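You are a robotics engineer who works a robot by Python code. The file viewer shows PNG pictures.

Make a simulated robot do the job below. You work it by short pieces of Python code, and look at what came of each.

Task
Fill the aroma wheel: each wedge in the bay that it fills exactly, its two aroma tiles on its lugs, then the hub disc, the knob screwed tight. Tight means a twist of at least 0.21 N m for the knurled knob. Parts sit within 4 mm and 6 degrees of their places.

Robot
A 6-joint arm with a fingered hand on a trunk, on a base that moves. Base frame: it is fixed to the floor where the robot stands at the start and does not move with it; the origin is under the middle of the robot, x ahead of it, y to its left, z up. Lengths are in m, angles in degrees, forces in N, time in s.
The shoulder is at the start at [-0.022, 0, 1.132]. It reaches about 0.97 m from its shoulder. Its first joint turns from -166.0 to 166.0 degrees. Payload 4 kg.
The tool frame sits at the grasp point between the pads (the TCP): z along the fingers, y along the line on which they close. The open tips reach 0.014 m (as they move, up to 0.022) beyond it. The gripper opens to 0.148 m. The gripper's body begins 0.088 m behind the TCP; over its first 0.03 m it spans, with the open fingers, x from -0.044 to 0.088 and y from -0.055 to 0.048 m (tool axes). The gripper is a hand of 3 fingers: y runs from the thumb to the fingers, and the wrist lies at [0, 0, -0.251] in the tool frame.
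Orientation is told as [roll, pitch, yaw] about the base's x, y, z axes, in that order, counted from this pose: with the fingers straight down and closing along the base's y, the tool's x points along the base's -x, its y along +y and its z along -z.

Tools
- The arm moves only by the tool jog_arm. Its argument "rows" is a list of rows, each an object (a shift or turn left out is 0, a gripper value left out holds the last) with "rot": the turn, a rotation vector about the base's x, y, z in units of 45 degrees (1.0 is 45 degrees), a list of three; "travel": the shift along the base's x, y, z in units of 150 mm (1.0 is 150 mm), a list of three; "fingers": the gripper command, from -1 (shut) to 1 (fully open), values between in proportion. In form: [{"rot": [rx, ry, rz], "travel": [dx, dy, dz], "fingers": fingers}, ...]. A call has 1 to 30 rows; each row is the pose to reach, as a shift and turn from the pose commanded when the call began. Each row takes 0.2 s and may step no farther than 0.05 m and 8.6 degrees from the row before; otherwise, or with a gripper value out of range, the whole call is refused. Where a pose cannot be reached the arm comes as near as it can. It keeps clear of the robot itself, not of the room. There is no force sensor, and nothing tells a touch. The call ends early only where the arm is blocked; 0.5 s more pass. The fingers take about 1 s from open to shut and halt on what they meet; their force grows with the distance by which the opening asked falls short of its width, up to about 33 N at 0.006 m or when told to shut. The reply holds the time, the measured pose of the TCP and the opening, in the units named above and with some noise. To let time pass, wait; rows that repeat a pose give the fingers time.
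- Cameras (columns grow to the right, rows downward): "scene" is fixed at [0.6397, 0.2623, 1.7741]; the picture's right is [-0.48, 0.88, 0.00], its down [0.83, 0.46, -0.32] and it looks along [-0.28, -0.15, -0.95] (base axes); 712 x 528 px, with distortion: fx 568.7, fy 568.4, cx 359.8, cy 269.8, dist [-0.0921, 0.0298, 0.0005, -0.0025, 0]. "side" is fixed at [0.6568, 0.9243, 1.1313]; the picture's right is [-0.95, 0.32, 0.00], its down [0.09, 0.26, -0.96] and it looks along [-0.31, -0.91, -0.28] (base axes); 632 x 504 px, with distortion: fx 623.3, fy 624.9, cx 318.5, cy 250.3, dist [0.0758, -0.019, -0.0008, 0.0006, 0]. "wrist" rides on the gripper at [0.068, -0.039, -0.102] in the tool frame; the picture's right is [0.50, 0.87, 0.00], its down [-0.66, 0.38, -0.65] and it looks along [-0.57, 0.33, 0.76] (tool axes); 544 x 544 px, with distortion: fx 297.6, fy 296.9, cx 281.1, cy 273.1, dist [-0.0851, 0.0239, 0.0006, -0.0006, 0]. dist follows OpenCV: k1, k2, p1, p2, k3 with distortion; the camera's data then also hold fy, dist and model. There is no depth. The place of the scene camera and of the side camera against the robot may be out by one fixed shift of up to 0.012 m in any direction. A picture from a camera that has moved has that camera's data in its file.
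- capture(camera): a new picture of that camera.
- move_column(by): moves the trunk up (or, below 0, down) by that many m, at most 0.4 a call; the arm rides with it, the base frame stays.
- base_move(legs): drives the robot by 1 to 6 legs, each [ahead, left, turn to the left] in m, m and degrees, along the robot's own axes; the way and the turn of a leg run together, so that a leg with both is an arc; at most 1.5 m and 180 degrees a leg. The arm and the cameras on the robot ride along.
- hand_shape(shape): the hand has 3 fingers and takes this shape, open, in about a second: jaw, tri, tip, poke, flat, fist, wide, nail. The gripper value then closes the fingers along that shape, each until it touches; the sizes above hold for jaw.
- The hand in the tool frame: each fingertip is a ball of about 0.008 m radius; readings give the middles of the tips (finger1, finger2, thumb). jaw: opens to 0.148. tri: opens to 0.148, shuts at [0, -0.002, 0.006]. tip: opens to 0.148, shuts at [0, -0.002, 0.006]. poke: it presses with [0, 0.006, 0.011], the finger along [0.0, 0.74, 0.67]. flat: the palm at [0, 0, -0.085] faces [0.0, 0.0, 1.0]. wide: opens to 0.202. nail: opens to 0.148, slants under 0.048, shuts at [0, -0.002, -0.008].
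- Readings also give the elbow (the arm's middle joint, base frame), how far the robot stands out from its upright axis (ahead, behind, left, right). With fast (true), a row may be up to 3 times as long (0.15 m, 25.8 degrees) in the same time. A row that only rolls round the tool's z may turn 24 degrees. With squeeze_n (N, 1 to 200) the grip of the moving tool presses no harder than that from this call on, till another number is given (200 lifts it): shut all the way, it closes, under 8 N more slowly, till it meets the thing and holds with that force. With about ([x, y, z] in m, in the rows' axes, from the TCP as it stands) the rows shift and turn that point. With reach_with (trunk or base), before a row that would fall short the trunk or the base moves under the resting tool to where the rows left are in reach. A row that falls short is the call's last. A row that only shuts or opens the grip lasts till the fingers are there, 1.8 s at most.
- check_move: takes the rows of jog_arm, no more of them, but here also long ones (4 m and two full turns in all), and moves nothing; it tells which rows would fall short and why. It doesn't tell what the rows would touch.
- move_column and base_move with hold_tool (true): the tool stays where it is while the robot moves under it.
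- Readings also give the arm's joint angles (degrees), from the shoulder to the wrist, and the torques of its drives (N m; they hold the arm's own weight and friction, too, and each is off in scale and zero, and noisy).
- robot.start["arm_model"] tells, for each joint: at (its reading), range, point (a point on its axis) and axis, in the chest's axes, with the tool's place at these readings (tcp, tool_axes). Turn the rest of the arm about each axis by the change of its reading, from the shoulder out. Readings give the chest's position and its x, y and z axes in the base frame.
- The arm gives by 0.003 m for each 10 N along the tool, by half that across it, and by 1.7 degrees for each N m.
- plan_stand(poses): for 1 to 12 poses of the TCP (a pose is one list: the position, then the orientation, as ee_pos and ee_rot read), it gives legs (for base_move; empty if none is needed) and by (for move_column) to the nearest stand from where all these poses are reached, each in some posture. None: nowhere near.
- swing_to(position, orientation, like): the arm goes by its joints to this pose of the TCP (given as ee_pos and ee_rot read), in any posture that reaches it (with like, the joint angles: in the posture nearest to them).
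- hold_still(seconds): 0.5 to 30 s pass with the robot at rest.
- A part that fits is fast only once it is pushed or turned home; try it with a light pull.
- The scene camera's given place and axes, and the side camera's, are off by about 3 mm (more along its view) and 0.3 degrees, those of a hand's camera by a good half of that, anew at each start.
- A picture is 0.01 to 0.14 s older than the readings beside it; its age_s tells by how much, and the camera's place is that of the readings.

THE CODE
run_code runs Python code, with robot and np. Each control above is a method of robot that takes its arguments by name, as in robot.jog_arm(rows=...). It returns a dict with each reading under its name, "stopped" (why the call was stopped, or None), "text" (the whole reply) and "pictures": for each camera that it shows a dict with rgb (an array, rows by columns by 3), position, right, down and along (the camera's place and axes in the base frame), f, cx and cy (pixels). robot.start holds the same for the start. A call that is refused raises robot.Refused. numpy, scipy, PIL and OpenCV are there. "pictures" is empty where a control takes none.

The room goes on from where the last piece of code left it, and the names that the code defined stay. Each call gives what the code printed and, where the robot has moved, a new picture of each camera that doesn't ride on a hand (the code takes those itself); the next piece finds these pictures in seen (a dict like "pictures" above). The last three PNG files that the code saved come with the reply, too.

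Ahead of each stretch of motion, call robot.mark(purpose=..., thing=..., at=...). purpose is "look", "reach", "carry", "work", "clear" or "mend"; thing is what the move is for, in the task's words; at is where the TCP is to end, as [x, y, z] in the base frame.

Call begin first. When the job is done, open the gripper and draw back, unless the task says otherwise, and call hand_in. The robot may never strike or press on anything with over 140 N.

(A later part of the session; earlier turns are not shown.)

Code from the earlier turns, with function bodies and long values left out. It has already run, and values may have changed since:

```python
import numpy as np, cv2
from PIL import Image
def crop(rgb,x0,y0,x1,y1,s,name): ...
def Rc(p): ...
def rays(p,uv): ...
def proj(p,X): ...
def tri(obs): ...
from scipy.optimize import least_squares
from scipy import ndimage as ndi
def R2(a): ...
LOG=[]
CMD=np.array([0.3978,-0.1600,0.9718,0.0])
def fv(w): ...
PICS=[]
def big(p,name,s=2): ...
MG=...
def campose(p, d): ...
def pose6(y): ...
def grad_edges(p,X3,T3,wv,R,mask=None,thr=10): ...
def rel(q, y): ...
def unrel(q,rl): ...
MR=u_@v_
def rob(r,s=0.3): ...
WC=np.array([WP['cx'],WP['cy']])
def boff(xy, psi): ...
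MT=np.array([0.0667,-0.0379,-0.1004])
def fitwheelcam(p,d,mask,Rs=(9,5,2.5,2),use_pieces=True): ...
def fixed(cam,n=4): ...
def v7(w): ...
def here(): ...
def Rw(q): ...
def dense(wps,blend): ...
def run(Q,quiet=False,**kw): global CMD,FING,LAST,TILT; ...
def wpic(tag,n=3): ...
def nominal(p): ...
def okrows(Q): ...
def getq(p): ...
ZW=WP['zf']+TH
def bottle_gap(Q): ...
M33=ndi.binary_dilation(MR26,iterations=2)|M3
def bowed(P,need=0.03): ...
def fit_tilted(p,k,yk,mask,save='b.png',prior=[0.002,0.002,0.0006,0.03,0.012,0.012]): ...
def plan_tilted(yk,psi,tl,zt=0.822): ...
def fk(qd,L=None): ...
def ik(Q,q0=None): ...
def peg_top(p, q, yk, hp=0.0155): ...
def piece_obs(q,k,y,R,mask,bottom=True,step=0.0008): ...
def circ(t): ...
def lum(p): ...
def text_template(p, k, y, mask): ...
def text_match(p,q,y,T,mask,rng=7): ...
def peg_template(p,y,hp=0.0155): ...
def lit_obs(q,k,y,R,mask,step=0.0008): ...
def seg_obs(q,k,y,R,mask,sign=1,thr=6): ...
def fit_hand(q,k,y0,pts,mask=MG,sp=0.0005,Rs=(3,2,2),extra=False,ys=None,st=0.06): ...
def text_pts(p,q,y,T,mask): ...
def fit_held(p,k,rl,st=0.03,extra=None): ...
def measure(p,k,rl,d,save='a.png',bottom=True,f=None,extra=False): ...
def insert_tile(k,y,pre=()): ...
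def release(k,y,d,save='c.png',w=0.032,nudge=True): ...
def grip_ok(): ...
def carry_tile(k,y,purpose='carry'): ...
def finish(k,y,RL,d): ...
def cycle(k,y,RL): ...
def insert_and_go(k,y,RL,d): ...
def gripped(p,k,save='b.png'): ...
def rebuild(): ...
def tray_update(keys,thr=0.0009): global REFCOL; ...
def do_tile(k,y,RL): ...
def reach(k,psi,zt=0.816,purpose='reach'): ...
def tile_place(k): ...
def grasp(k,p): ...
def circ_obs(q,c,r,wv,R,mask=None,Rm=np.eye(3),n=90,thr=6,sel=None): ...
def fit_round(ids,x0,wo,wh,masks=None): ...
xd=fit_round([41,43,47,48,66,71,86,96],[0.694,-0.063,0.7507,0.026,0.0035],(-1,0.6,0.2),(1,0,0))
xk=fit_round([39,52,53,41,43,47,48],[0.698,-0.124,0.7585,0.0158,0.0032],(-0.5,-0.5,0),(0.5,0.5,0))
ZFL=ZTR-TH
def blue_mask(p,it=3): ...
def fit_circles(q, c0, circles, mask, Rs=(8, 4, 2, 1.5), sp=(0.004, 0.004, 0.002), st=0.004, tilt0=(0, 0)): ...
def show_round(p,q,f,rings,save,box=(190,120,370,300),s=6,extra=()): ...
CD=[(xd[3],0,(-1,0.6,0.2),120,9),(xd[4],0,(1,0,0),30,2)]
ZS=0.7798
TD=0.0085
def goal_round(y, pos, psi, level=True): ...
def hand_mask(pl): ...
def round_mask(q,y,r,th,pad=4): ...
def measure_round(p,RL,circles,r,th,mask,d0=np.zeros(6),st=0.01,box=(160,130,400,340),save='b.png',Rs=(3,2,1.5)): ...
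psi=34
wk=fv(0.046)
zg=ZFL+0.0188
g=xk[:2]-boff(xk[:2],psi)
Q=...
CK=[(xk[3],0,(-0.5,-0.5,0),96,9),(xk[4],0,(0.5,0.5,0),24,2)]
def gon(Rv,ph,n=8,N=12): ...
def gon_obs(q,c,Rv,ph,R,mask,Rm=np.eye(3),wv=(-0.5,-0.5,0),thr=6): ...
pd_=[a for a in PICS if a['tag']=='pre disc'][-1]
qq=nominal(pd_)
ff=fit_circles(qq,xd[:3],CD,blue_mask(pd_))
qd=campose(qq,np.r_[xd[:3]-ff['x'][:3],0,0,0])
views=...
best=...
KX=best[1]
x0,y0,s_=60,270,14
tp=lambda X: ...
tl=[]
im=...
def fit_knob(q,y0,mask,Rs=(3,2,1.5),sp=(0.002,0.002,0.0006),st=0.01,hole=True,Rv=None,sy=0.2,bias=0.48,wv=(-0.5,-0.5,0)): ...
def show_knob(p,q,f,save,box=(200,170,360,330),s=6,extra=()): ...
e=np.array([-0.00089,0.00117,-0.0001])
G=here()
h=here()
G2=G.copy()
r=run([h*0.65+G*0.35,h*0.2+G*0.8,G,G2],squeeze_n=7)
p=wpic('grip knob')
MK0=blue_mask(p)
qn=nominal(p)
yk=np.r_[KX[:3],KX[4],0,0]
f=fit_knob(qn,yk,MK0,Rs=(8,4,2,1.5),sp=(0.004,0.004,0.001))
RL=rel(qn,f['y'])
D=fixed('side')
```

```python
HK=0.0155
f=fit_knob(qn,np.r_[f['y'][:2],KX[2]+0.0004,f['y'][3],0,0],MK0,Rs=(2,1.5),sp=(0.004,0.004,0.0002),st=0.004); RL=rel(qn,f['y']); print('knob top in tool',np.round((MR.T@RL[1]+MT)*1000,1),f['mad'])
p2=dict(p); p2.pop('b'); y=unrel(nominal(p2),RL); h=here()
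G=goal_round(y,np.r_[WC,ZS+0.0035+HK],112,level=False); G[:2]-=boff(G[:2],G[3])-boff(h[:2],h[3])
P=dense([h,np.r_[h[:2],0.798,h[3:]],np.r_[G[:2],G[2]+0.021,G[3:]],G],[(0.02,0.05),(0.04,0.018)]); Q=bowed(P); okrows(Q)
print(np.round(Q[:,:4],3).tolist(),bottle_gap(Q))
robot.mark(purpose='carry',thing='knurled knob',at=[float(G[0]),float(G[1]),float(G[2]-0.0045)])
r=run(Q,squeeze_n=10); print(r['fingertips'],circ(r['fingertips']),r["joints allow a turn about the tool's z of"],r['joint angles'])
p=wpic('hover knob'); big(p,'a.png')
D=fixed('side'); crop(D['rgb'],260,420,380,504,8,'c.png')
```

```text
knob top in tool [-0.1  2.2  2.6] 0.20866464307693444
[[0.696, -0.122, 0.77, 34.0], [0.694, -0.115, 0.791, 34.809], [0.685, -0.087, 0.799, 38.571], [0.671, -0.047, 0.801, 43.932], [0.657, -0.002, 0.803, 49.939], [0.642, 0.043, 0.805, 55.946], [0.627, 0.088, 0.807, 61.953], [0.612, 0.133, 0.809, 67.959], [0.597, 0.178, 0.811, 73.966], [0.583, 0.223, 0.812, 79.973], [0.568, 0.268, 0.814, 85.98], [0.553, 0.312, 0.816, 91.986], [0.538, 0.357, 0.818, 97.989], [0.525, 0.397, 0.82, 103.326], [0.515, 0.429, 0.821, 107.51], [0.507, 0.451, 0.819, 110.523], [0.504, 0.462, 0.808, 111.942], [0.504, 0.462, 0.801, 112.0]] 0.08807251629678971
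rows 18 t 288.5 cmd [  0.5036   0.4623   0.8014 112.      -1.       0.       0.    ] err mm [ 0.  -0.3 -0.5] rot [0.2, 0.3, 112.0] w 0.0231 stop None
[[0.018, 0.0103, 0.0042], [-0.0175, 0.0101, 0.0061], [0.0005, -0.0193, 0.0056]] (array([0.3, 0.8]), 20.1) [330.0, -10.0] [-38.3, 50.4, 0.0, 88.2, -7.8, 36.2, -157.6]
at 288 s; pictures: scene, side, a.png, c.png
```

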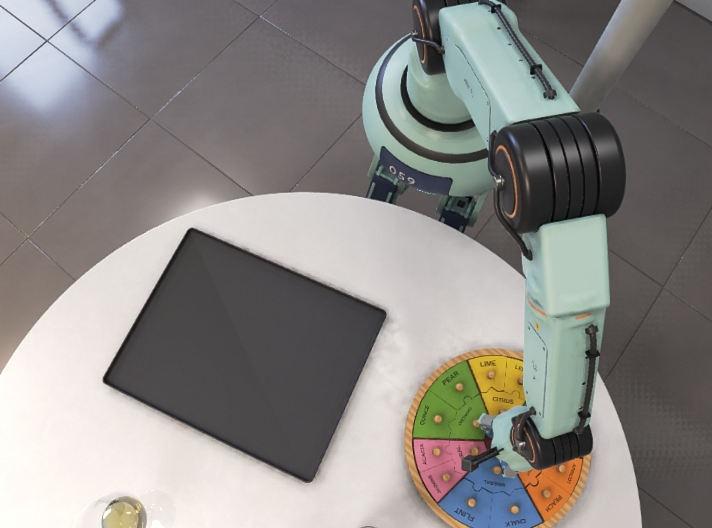

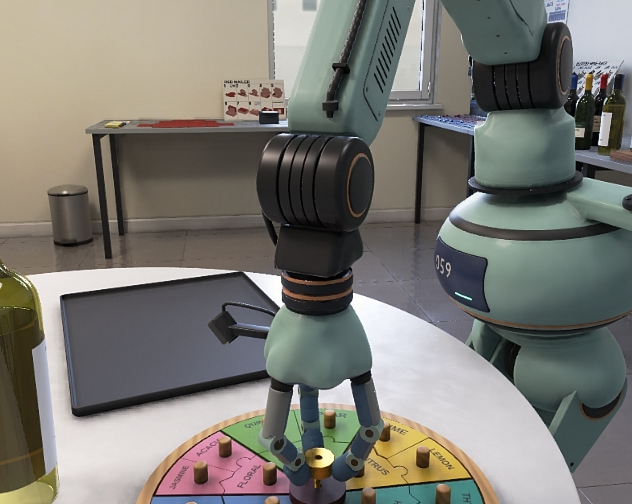

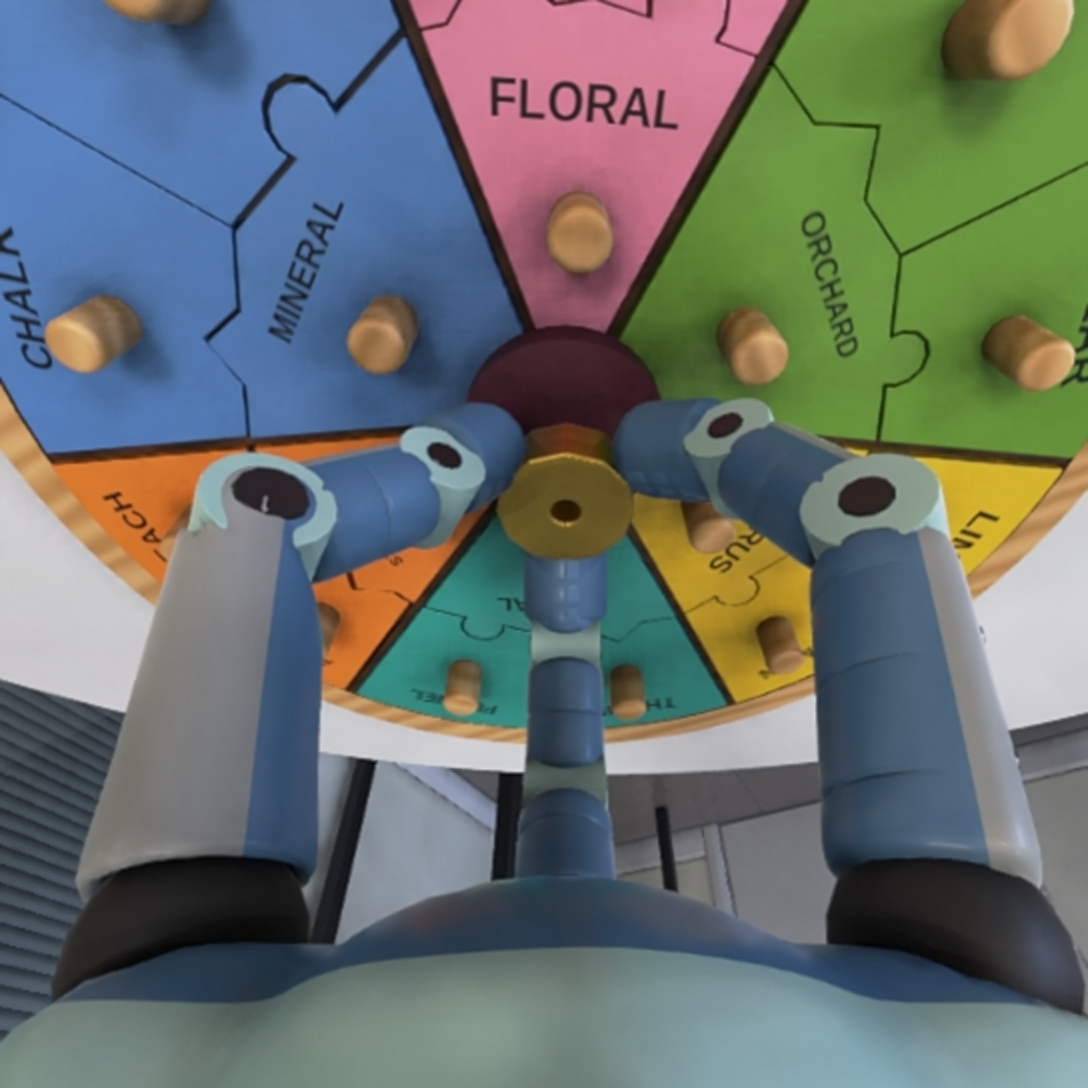

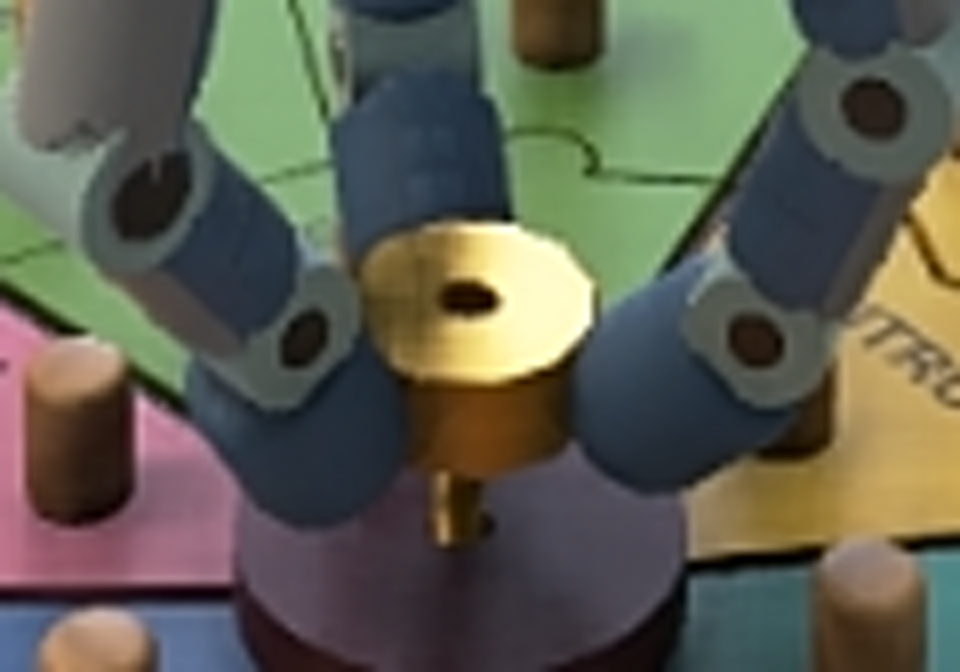

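```python
pk=[a for a in PICS if a['tag']=='grip knob'][-1]
m=hand_mask(pk)
for poly in ([(90,268),(98,232),(130,225),(165,245),(162,290),(162,440),(36,445)],[(398,245),(420,224),(455,224),(474,245),(474,270),(524,445),(410,440)],[(260,278),(305,278),(308,445),(256,445)],[(0,440),(544,420),(544,544),(0,544)]):
    cv2.fillPoly(m,[np.array(poly,np.int32)],1)
MKH=ndi.binary_dilation(ndi.binary_fill_holes(ndi.binary_closing(m,iterations=3)),iterations=3); MKH[430:]=True
def hole_px(q,c,r=0.0033,R=2.5):
    # centre of a dark hole by its rim's gradient, in pixels
    c=np.array(c,float)
    for RR in (R,1.5,1.5):
        U,E,nv=circ_obs(q,c,r,(0.5,0.5,0),RR,None,n=32,thr=4)
        sol=least_squares(lambda v:rob(((proj(q,c+r*U)+v[:2]-E)*nv).sum(1)+v[2],0.3),np.zeros(3)); u=proj(q,c[None])[0]+sol.x[:2]
        dr=rays(q,u[None])[0]; c=np.array(q['position'])+dr*(c[2]-q['position'][2])/dr[2]
    return u,len(U),float(np.median(np.abs(sol.fun)))
def measure_knob(p,RL,d0=np.zeros(6),side=True,save='b.png',mask=None):
    global D
    mask=MKH if mask is None else mask
    qn=nominal(p); y0=unrel(qn,RL); m=mask|round_mask(qn,y0,0.016,0.0155)|round_mask(qn,np.r_[WC,ZW+TD,0,0,0],0.028,TD)
    q,d,n,mad,sd=fitwheelcam(p,d0,m); p['d']=d; p['q']={a:q[a] for a in ('position','right','down','along')}; y=unrel(q,RL)
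    uw,nw,mw=hole_px(q,y[:3]); print('cam d',np.round(d[:3]*1000,2),np.round(np.degrees(d[3:]),2),n,'mad %.2f'%mad,'| as gripped: off stud',np.round((y[:2]-WC)*1000,2),'z %.2f'%(y[2]*1000),'| hole moved px',np.round(uw-proj(q,y[None,:3])[0],2),nw,round(mw,2))
    X=None
    if side:
        D=fixed('side'); ud,nd,md=hole_px(D,y[:3]); X,er=tri([(q,uw[None]),(D,ud[None])]); print('side px',np.round(ud,2),nd,round(md,2),'triangulated: off stud',np.round((X[:2]-WC)*1000,2),'z %.2f'%(X[2]*1000),np.round(np.array(er)*1000,2))
    p['uw']=uw; p['X']=X
    if save: show_knob(p,q,dict(y=y,E=[uw],res=[0]),save)
    return y,X,d,q
y,X,d,q=measure_knob(p,RL)
print('stud in side view',proj(D,np.array([np.r_[WC,ZS],np.r_[WC,ZW+TD]])))
```

```text
cam d [-0.26 -0.01 -0.28] [-0.02  0.29  0.04] (97, 916) mad 0.20 | as gripped: off stud [-0.82 -0.09] z 798.82 | hole moved px [-1.03  1.09] 32 0.14
side px [318.1  456.93] 32 0.1 triangulated: off stud [-1.05  0.63] z 798.81 [0.03 0.03]
stud in side view [[316.8242 475.2618]
 [316.8655 485.6029]]
at 288 s; pictures: b.png
```

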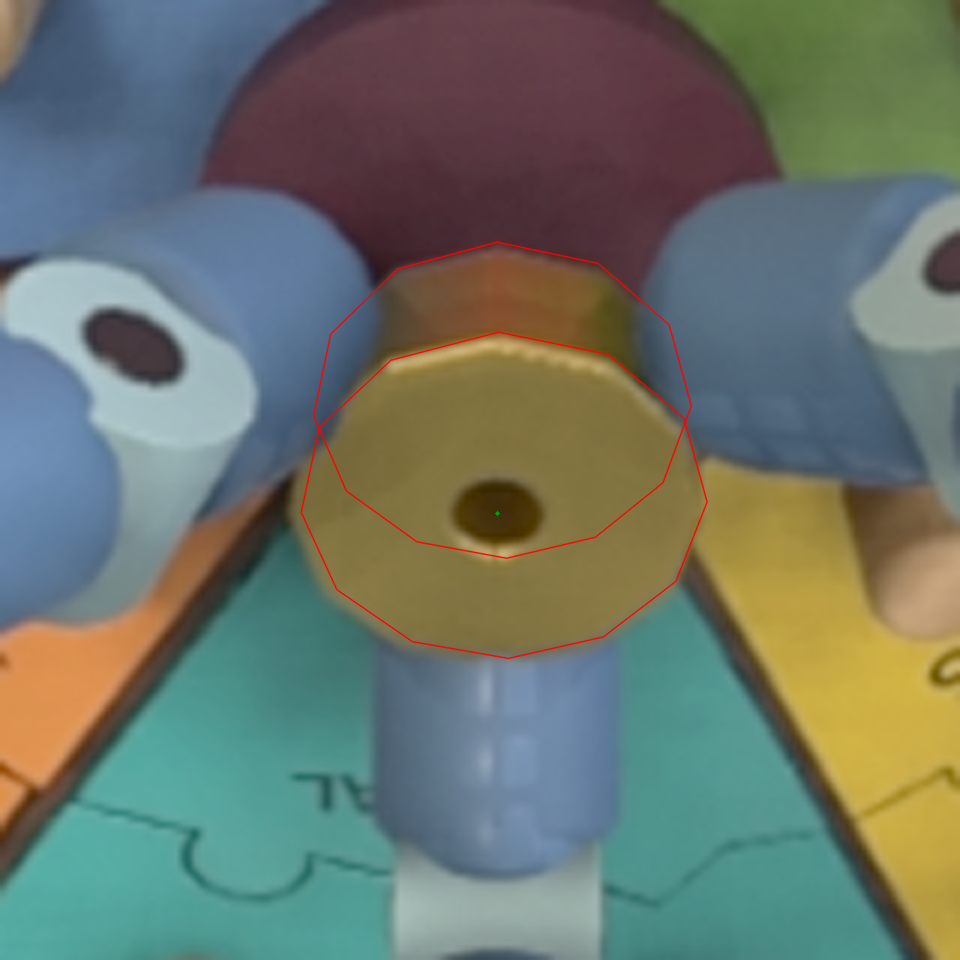

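```python
y[:3]=X; RL=rel(q,y); print('knob top in tool',np.round((MR.T@RL[1]+MT)*1000,1))
h=here(); cor=np.r_[(WC-X[:2])*0.85,0]; Q=[]
for dz in (0.0008,0.0022,0.004,0.0055): G=h.copy(); G[:3]+=cor-[0,0,dz]; Q.append(G)
r=run(Q); print(r['fingertips'],r['joint torques'],LOG[-2]['joint torques'])
p=wpic('in knob'); y,X,d,q=measure_knob(p,RL,d)
crop(D['rgb'],260,420,380,504,8,'c.png')
```

```text
knob top in tool [-0.9  2.1  2.6]
rows 4 t 289.6 cmd [  0.5045   0.4617   0.7959 112.      -1.       0.       0.    ] err mm [-0.9  0.4  0.4] rot [0.1, 0.2, 112.0] w 0.0238 stop None
[[0.018, 0.0103, 0.0042], [-0.0175, 0.0101, 0.0061], [0.0005, -0.0193, 0.0056]] [-1.86, -22.0, 0.17, -5.2, -0.19, -0.02, -0.07] [-1.66, -22.11, 0.47, -5.13, -0.01, 0.06, -0.08]
cam d [ 0.36 -0.27 -0.14] [0.05 0.27 0.  ] (96, 882) mad 0.20 | as gripped: off stud [ 0.52 -0.01] z 793.49 | hole moved px [-0.48 -0.35] 32 0.12
side px [315.89 462.01] 32 0.1 triangulated: off stud [ 0.85 -0.02] z 793.63 [0.03 0.03]
at 290 s; pictures: scene, side, b.png, c.png
```

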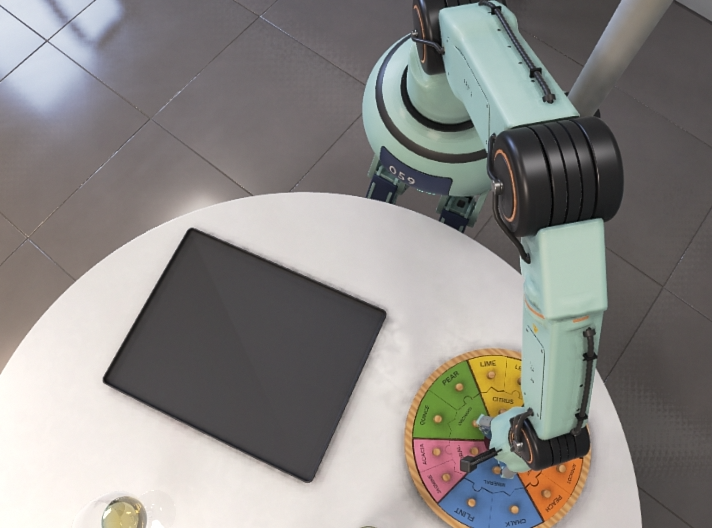

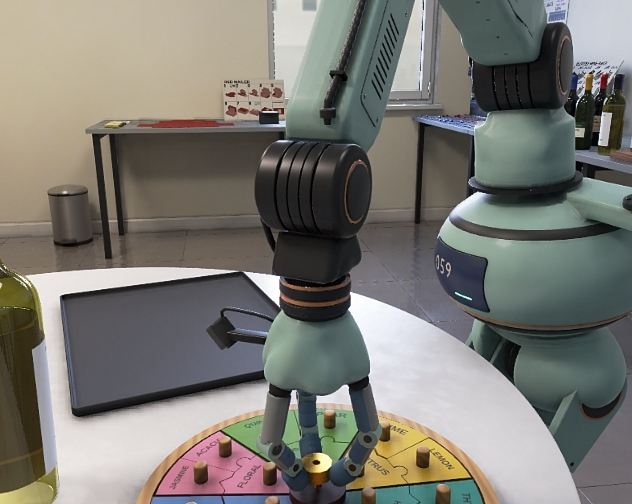

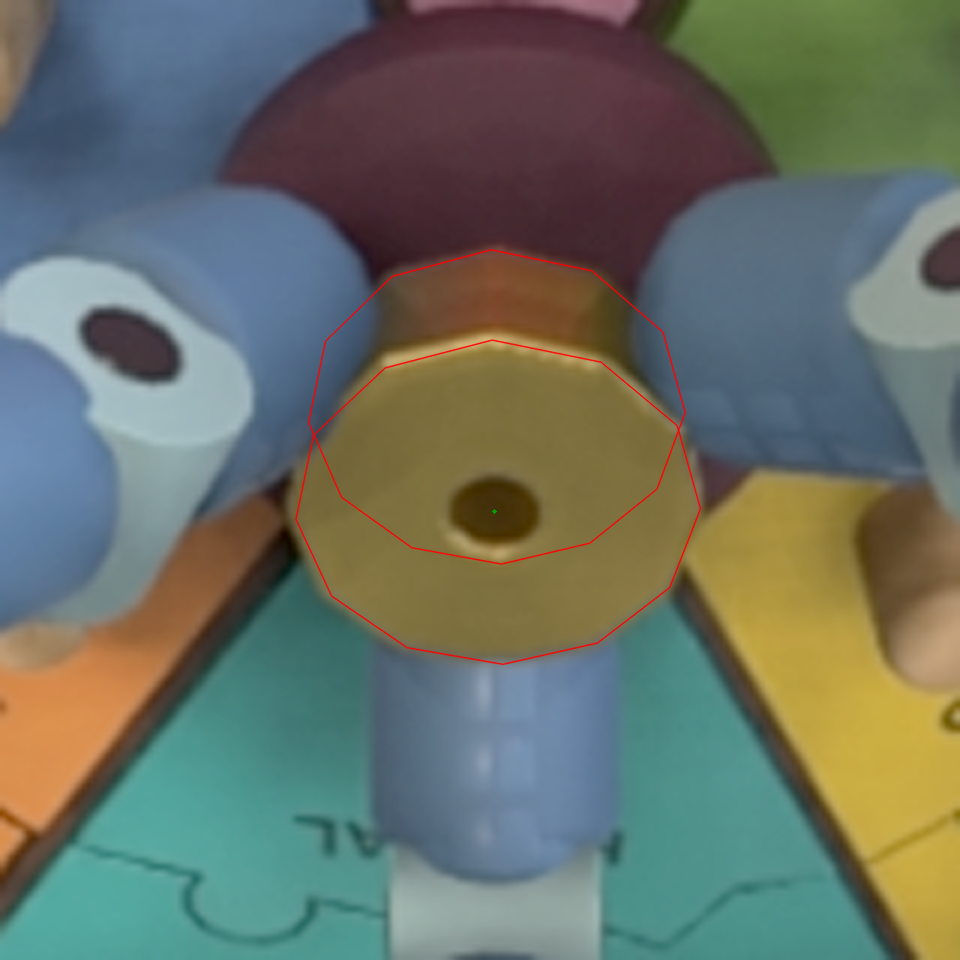

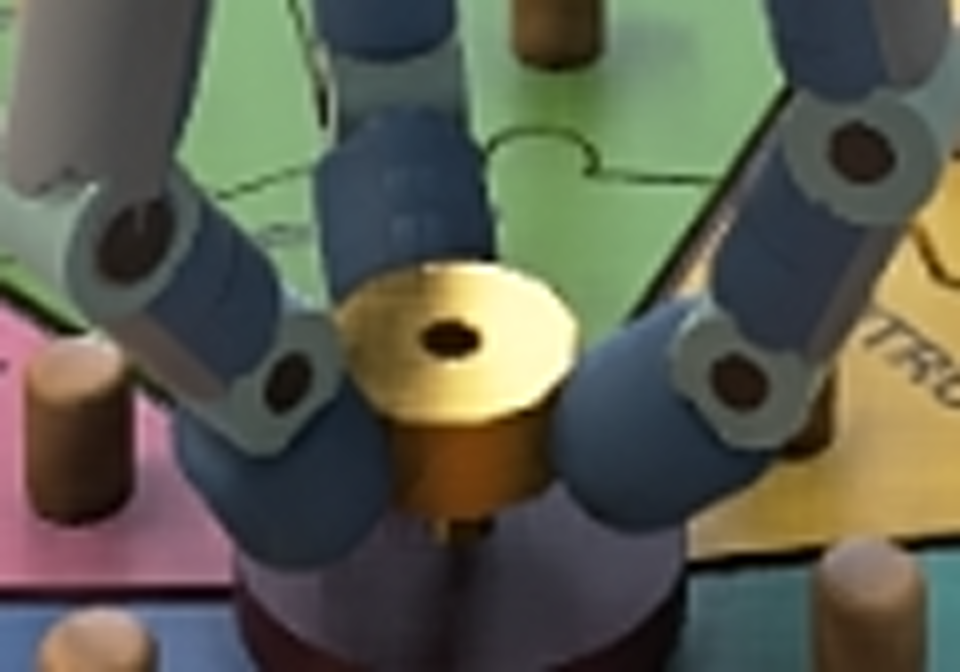

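```python
RL_free=RL
h=here(); cor=np.r_[(WC-X[:2])*0.6,0]; Q=[]
for dz in (0.001,0.0022): G=h.copy(); G[:3]+=cor-[0,0,dz]; Q.append(G)
r=run(Q); print(r['fingertips'],r['joint torques'])
p=wpic('in knob'); y,X,d,q=measure_knob(p,RL,d)
crop(D['rgb'],260,420,380,504,8,'c.png')
```

```text
rows 2 t 290.3 cmd [  0.504    0.4617   0.7937 112.      -1.       0.       0.    ] err mm [-0.5 -0.4  0.4] rot [0.1, 0.2, 112.0] w 0.0238 stop None
[[0.018, 0.0103, 0.0042], [-0.0175, 0.0101, 0.0061], [0.0005, -0.0193, 0.0056]] [-2.14, -21.59, 0.16, -5.36, -0.12, -0.05, -0.02]
cam d [ 0.76 -0.27  0.14] [0.04 0.26 0.  ] (91, 862) mad 0.21 | as gripped: off stud [0.42 0.  ] z 791.56 | hole moved px [-0.47 -0.41] 32 0.14
side px [315.95 463.97] 32 0.13 triangulated: off stud [ 0.78 -0.01] z 791.64 [0.01 0.01]
at 290 s; pictures: scene, side, b.png, c.png
```

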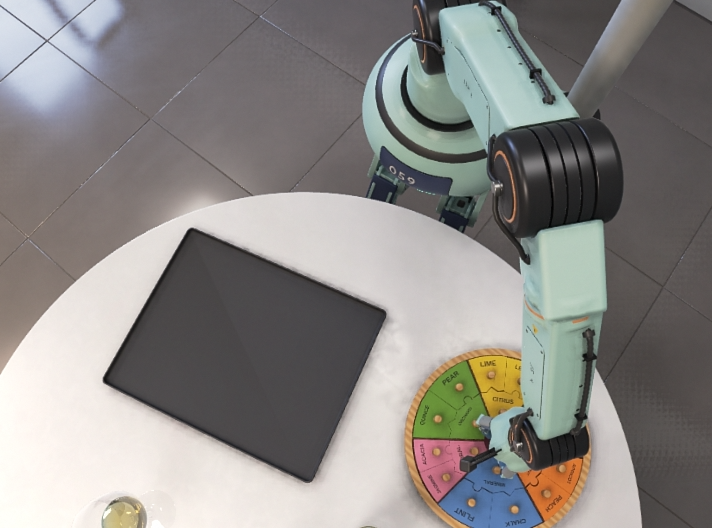

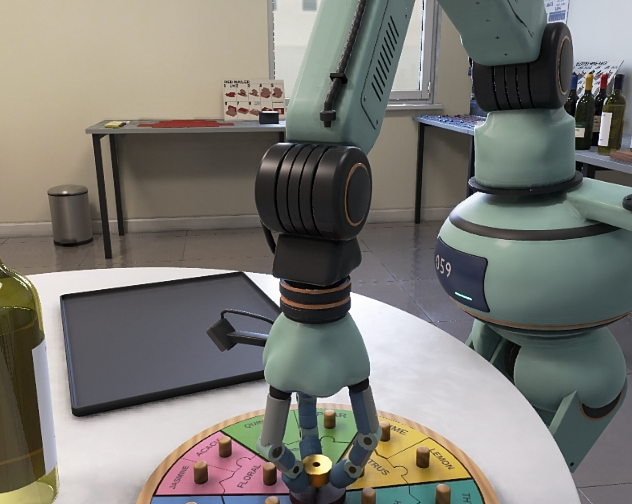

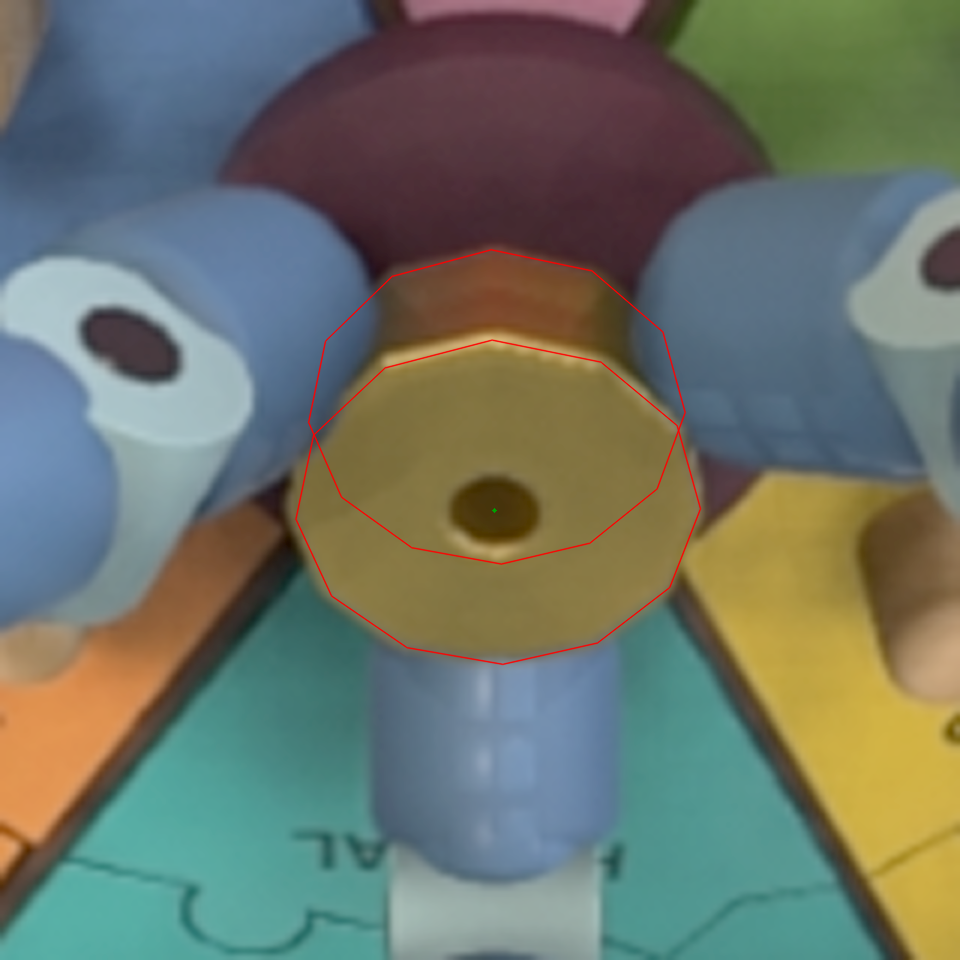

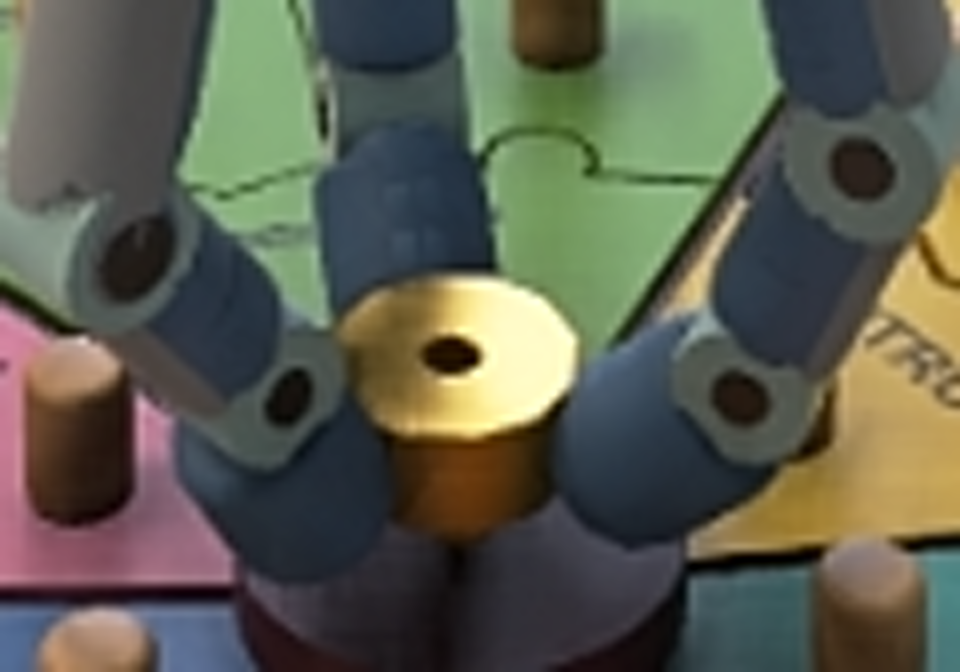

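```python
h=here(); cor=np.r_[(WC-X[:2])*0.5,0]; Q=[]
for dz in (0.0013,0.0027,0.004): G=h.copy(); G[:3]+=cor-[0,0,dz]; Q.append(G)
r=run(Q); print(r['fingertips'],r['joint torques'])
p=wpic('in knob'); y,X,d,q=measure_knob(p,RL,d)
crop(D['rgb'],260,420,380,504,8,'c.png')
```

```text
rows 3 t 291.2 cmd [  0.5036   0.4617   0.7897 112.      -1.       0.       0.    ] err mm [-0.1 -0.1  1.7] rot [0.0, 0.2, 112.0] w 0.0241 stop None
[[0.0161, 0.0095, 0.0052], [-0.0175, 0.0101, 0.0061], [0.0005, -0.0193, 0.0056]] [-0.85, -20.19, 0.33, -3.74, -0.35, -0.01, -0.1]
cam d [ 0.62 -0.54  1.46] [0.11 0.19 0.03] (91, 841) mad 0.21 | as gripped: off stud [ 0.   -0.17] z 788.85 | hole moved px [-0.11  1.07] 32 0.1
side px [316.87 465.8 ] 32 0.07 triangulated: off stud [-0.08 -0.07] z 789.48 [0.03 0.03]
at 291 s; pictures: scene, side, b.png, c.png
```

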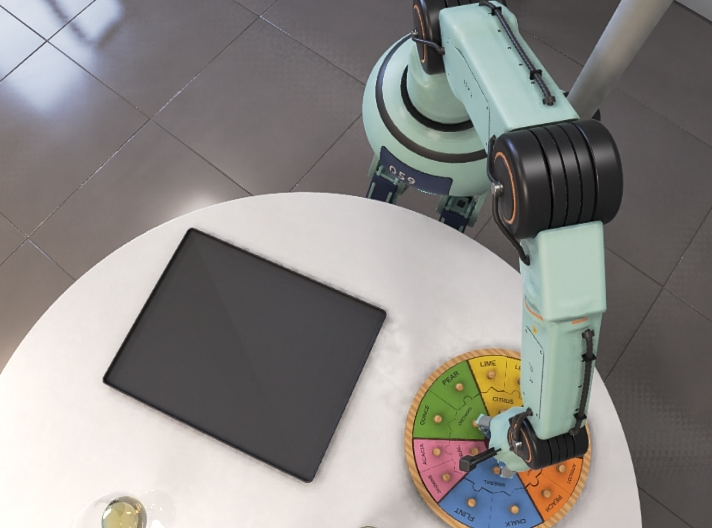

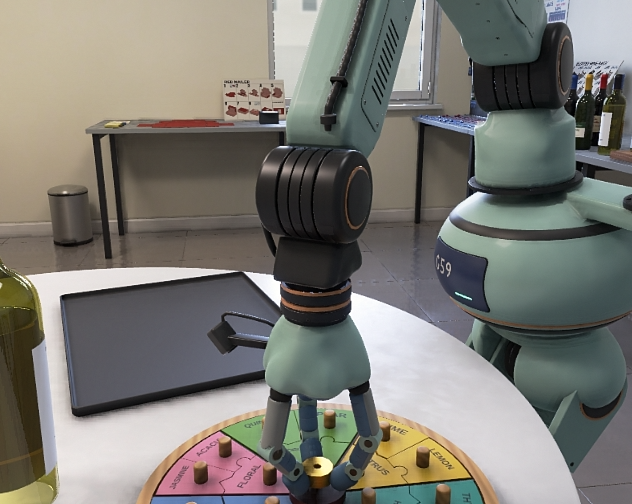

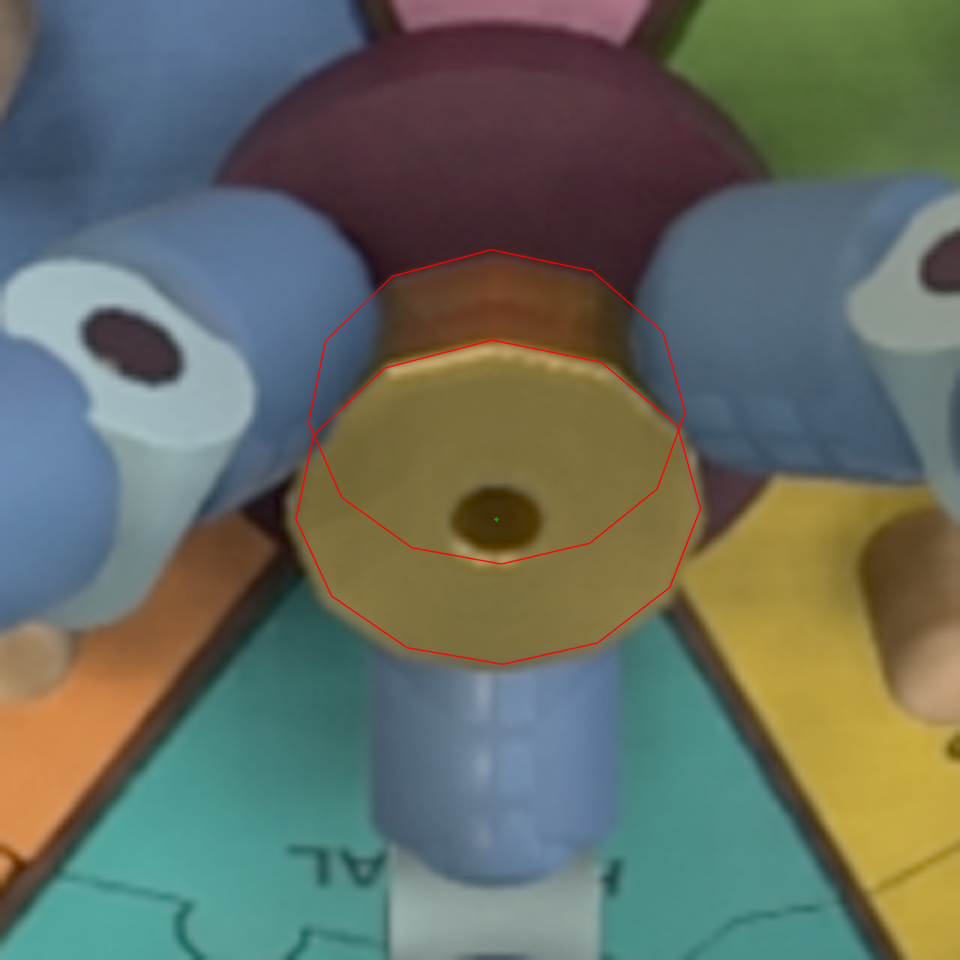

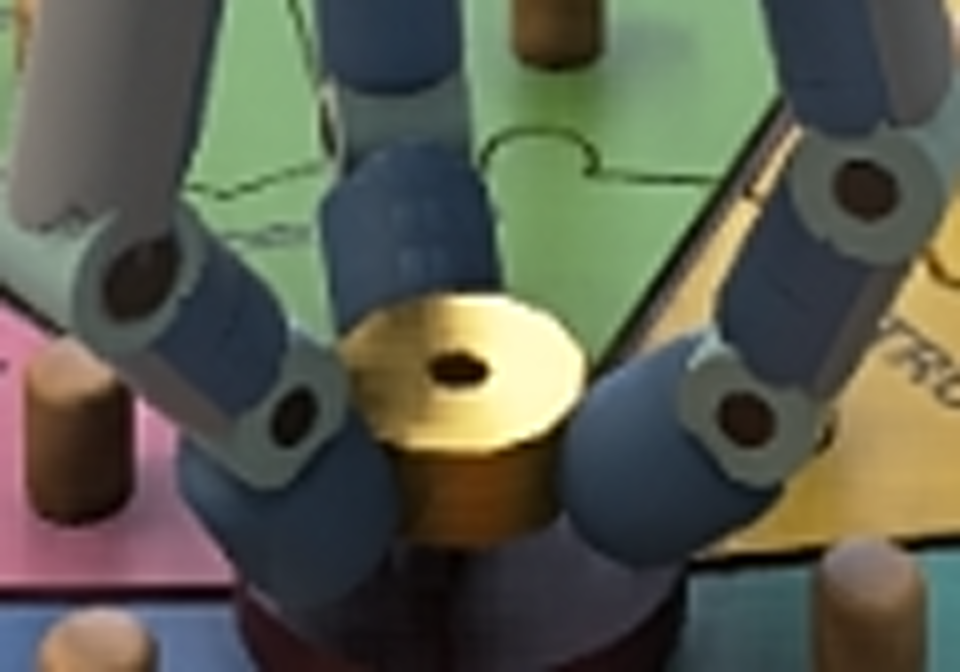

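```python
rebuild(); y[:3]=X; RL=rel(q,y); tk=MR.T@RL[1]+MT; print('knob top in tool',np.round(tk*1000,2),p['b'],d[:3])
# where a fixed point of the hand lands against the commanded TCP, by yaw, from the pictures at the wheel
A=[];B=[]
for a in PICS:
    if 'q' in a and not a.get('noq') and a['cmd'][1]>0.3 and not a['tag'].startswith(('in ','mid ')):
        c=v7(a['cmd']); qa=getq(a); Rt=Rw(c).as_matrix()@np.diag([-1,1,-1.]); Xp=qa['position']+Rc(qa).T@RL[1]; off=Xp-c[:3]-Rt@[0,0,tk[2]]
        cs,sn=np.cos(np.radians(c[3])),np.sin(np.radians(c[3])); v=(c[:2]-WC)/0.1
        A+=[[1,0,cs,-sn,v[0],v[1],0,0],[0,1,sn,cs,0,0,v[0],v[1]]]; B+=list(off[:2])
A=np.array(A);B=np.array(B); sol=np.linalg.lstsq(A,B,rcond=None)[0]; print(np.round(sol*1000,2),'rms',np.std(A@sol-B)*1000,len(B)//2)
def cmd_for(psi,u=None): return WC-sol[:2]-R2(np.radians(psi))@(sol[2:4] if u is None else u)
print('now',CMD[:2],'model',cmd_for(112),'centre',WC-sol[:2])
for a in PICS[-12:]: print(a['tag'],np.round(a['cmd'][:4],4),np.round(a['d'][:3]*1000,2) if 'd' in a else '')
```

```text
knob top in tool [-0.98  2.17  1.99] [0.0036 0.0007 0.    ] [ 0.0006 -0.0005  0.0015]
[ 1.93  0.39  0.69  0.56  0.18 -0.08 -0.22  0.19] rms 0.5655590486247064 37
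now [0.5036 0.4617] model [0.504  0.4614] centre [0.5032 0.4618]
grip disc [  0.695   -0.0623   0.758  -80.    ] 
lift disc [  0.695   -0.0623   0.776  -80.    ] 
hover disc [   0.5008    0.4619    0.8001 -100.    ] [-1.32  0.24 -0.23]
in disc [   0.502     0.4619    0.7931 -100.    ] [-0.74  0.94  0.76]
in disc [   0.5016    0.4616    0.7774 -100.    ] [-0.92  0.2   0.59]
rel disc [   0.5016    0.4616    0.7774 -100.    ] 
pre knob [ 0.6966 -0.1225  0.779  34.    ] 
grip knob [ 0.6958 -0.1215  0.761  34.    ] 
hover knob [  0.5036   0.4623   0.8014 112.    ] [-0.26 -0.01 -0.28]
in knob [  0.5045   0.4617   0.7959 112.    ] [ 0.36 -0.27 -0.14]
in knob [  0.504    0.4617   0.7937 112.    ] [ 0.76 -0.27  0.14]
in knob [  0.5036   0.4617   0.7897 112.    ] [ 0.62 -0.54  1.46]
at 291 s; pictures: none, as the robot has not moved
```

```python
def ramp(total,mx=23.7,first=(9,18),last=(16,7)):
    n=0
    while True:
        st=np.r_[first,[mx]*n,last]
        if st.sum()>=abs(total): break
        n+=1
    return np.cumsum(st*abs(total)/st.sum())*np.sign(total)
h=here(); ang=ramp(-312); Q=np.tile(h,(len(ang),1)); Q[:,3]+=ang
for q_ in Q: q_[:2]=h[:2]+cmd_for(q_[3])-cmd_for(112)+(cmd_for(112)-h[:2])*min(1,(112-q_[3])/120)
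okrows(Q); robot.mark(purpose='work',thing='knurled knob',at=[float(Q[-1,0]),float(Q[-1,1]),float(Q[-1,2])])
try: r=run(Q); PURE=False
except robot.Refused as ex:
    print('refused:',ex); Q[:,:2]=h[:2]; r=run(Q); PURE=True
print(r['fingertips'],r['joint torques'],r['joint angles'],r["joints allow a turn about the tool's z of"])
p=wpic('in knob'); y,X,d,q=measure_knob(p,RL,np.zeros(6))
crop(D['rgb'],260,420,380,504,8,'c.png')
```

```text
rows 16 t 294.7 cmd [   0.5041    0.4621    0.7897 -200.       -1.        0.        0.    ] err mm [-0.4 -0.   0.3] rot [0.1, 0.1, 159.8] w 0.0239 stop None
[[0.0161, 0.0095, 0.0052], [-0.0175, 0.0101, 0.0061], [0.0005, -0.0193, 0.0056]] [-0.4, -20.42, 0.69, -5.25, -0.36, -0.37, -0.02] [-38.1, 51.7, 0.0, 87.7, -7.9, 35.2, 154.5] [10.0, -320.0]
cam d [ 0.41 -0.21  0.6 ] [-0.09  0.28 -0.07] (91, 899) mad 0.21 | as gripped: off stud [-0.09 -0.31] z 788.73 | hole moved px [-0.34 -0.17] 32 0.1
side px [316.11 464.35] 19 0.14 triangulated: off stud [0.99 0.02] z 790.85 [0.49 0.49]
at 295 s; pictures: scene, side, b.png, c.png
```

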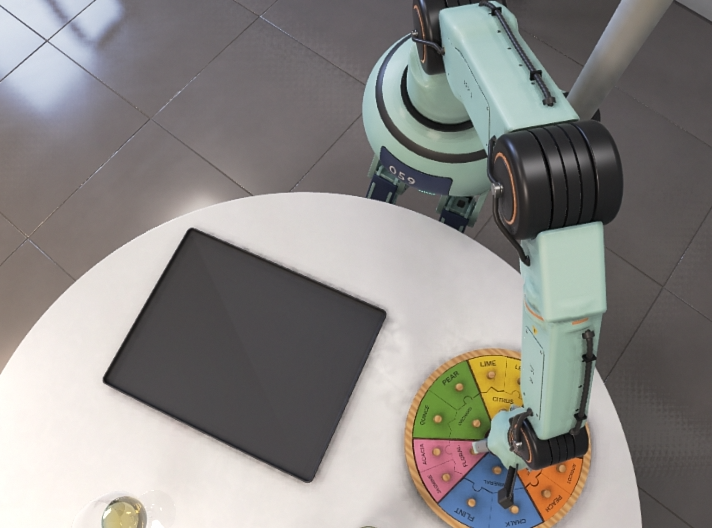

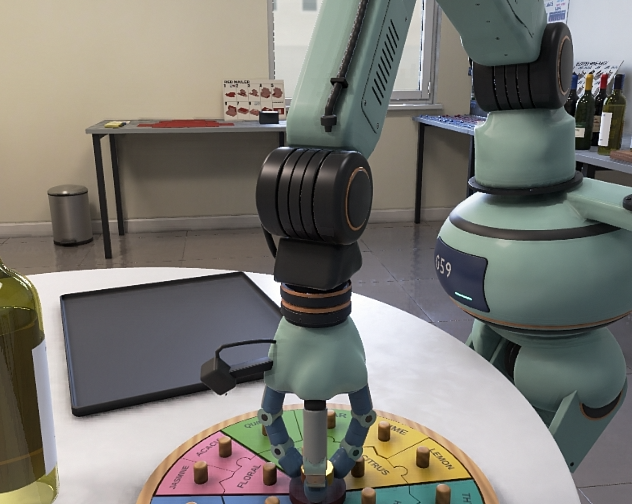

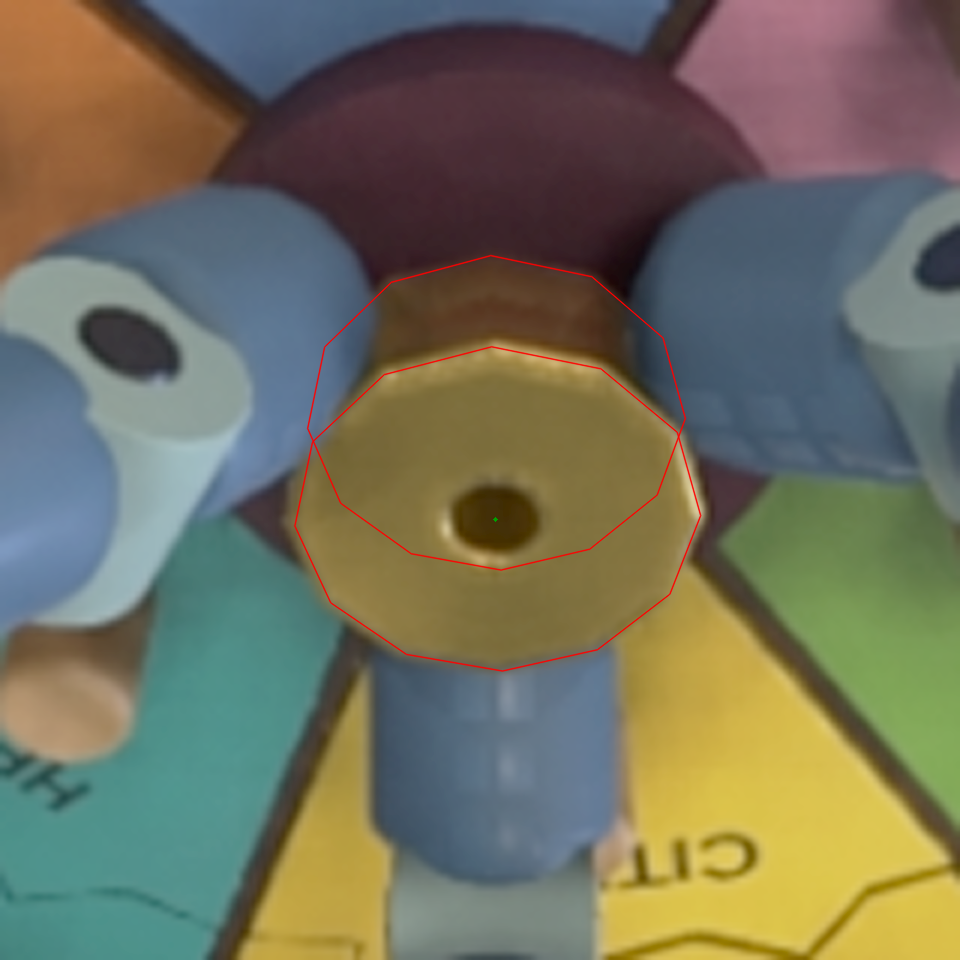

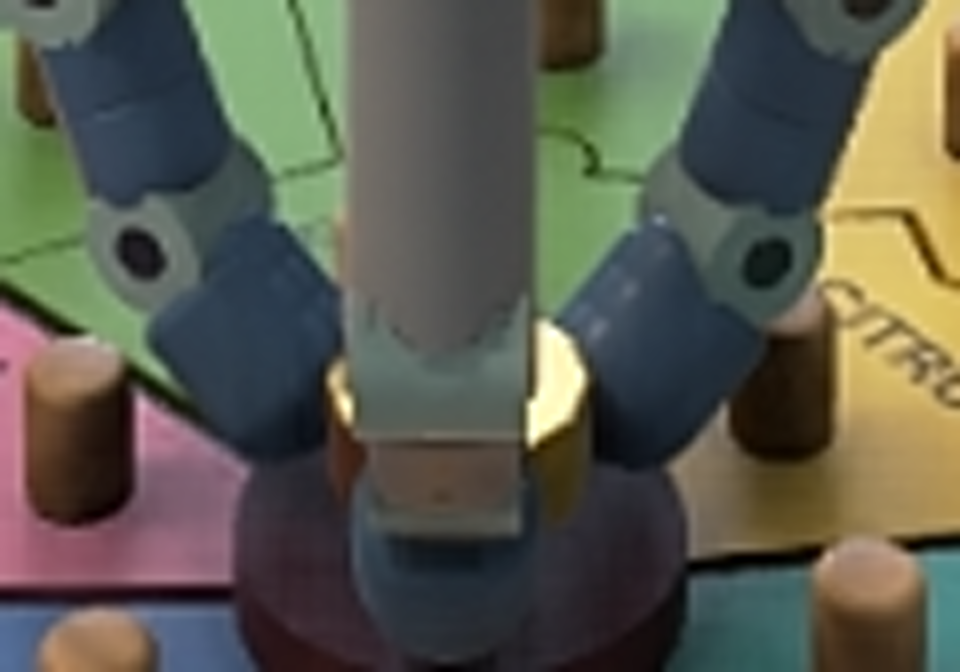

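```python
def z_on_axis(q,u):
    dr=rays(q,np.array(u)[None])[0]; c=np.array(q['position']); s=((WC-c[:2])@dr[:2])/(dr[:2]@dr[:2]); Xp=c+s*dr; return Xp[2],np.linalg.norm(Xp[:2]-WC)
print('z by the wrist ray: before, after',[np.round(np.array(z_on_axis(getq(a),a['uw']))*1000,2) for a in PICS[-2:]])
ZK=0.7887; U0=sol[2:4].copy(); ZMIN=0.7879
def wind_back(zk,psi=120,w=0.037,sq=10):
    h=here(); zg=max(zk+0.0021,ZMIN)-0.0003; G0=h.copy(); G0[4]=fv(w); ang=ramp(psi-h[3],first=(10,20),last=(18,8)); Q=np.tile(G0,(len(ang),1)); Q[:,3]+=ang; t=ang/ang[-1]
    zl=max(0.7903,zg)
    for q_,t_ in zip(Q,t): q_[:2]=cmd_for(q_[3]); q_[2]=zl+(h[2]-zl)*max(0,1-t_/0.12)+(zg-zl)*max(0,1-(1-t_)/0.12)
    G1=Q[-1].copy(); G1[4]=-1; Q=np.r_[[G0],Q,[G1]]; okrows(Q)
    robot.mark(purpose='work',thing='knurled knob',at=[float(v) for v in G1[:3]])
    r=run(Q,squeeze_n=sq); print(r['fingertips'],circ(r['fingertips']),r['joint torques'][-1])
def look_knob(zk,side=True):
    global D
    p=wpic('in knob'); qn=nominal(p); y0=np.r_[WC,zk,0,0,0]
    m=MKH|round_mask(qn,y0,0.016,0.0155)|round_mask(qn,np.r_[WC,ZW+TD,0,0,0],0.028,TD)
    q,d,n,mad,sd=fitwheelcam(p,np.zeros(6),m); p['d']=d; p['q']={a:q[a] for a in ('position','right','down','along')}
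    uw,nw,mw=hole_px(q,y0[:3]); p['uw']=uw; zw,ew=z_on_axis(q,uw); txt='cam d %s %s mad %.2f | knob top by wrist %.2f (miss %.2f, %d)'%(np.round(d[:3]*1000,2),np.round(np.degrees(d[3:]),2),mad,zw*1000,ew*1000,nw); zs=None
    if side:
        D=fixed('side'); ud,nd,md=hole_px(D,np.r_[WC,zw]); zs,es=z_on_axis(D,ud); txt+=' by side %.2f (miss %.2f, %d)'%(zs*1000,es*1000,nd)
    best=None
    for ph in np.radians([0,10,20]):
        f=fit_knob(q,np.r_[WC,zw,ph,0,0],None,Rs=(2,1.5),sp=(0.0003,0.0003,0.0005),st=0.002,wv=(-0.6,-0.3,0.9),bias=0.5,hole=False)
        if best is None or f['inl']>best['inl']: best=f
    txt+=' | facet phase %.1f (%d/%d), in hand %.1f'%(np.degrees(best['y'][3])%30,best['inl'],best['n'],(np.degrees(best['y'][3])-CMD[3])%30)
    print(txt); show_knob(p,q,best,'b.png'); p['phase']=np.degrees(best['y'][3]); p['zk']=zw
    return p,zw,zs
wind_back(ZK); p,zw,zs=look_knob(ZK); crop(D['rgb'],260,420,380,504,8,'c.png')
```

```text
z by the wrist ray: before, after [array([789.47,   0.08]), array([788.8 ,   0.14])]
rows 18 t 300.2 cmd [  0.504    0.4615   0.7905 120.      -1.       0.       0.    ] err mm [-0.2  0.2 -0.6] rot [0.1, 0.2, 120.0] w 0.0231 stop None
[[0.0169, 0.0105, 0.0056], [-0.0186, 0.0099, 0.0061], [0.0005, -0.0193, 0.0056]] (array([-0.7,  0.8]), 20.1) -0.08
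cam d [ 0.6  -0.07 -0.27] [-0.07  0.33 -0.04] mad 0.18 | knob top by wrist 788.63 (miss 0.05, 32) by side 788.78 (miss 0.12, 32) | facet phase 10.3 (83/87), in hand 10.3
at 300 s; pictures: scene, side, b.png, c.png
```

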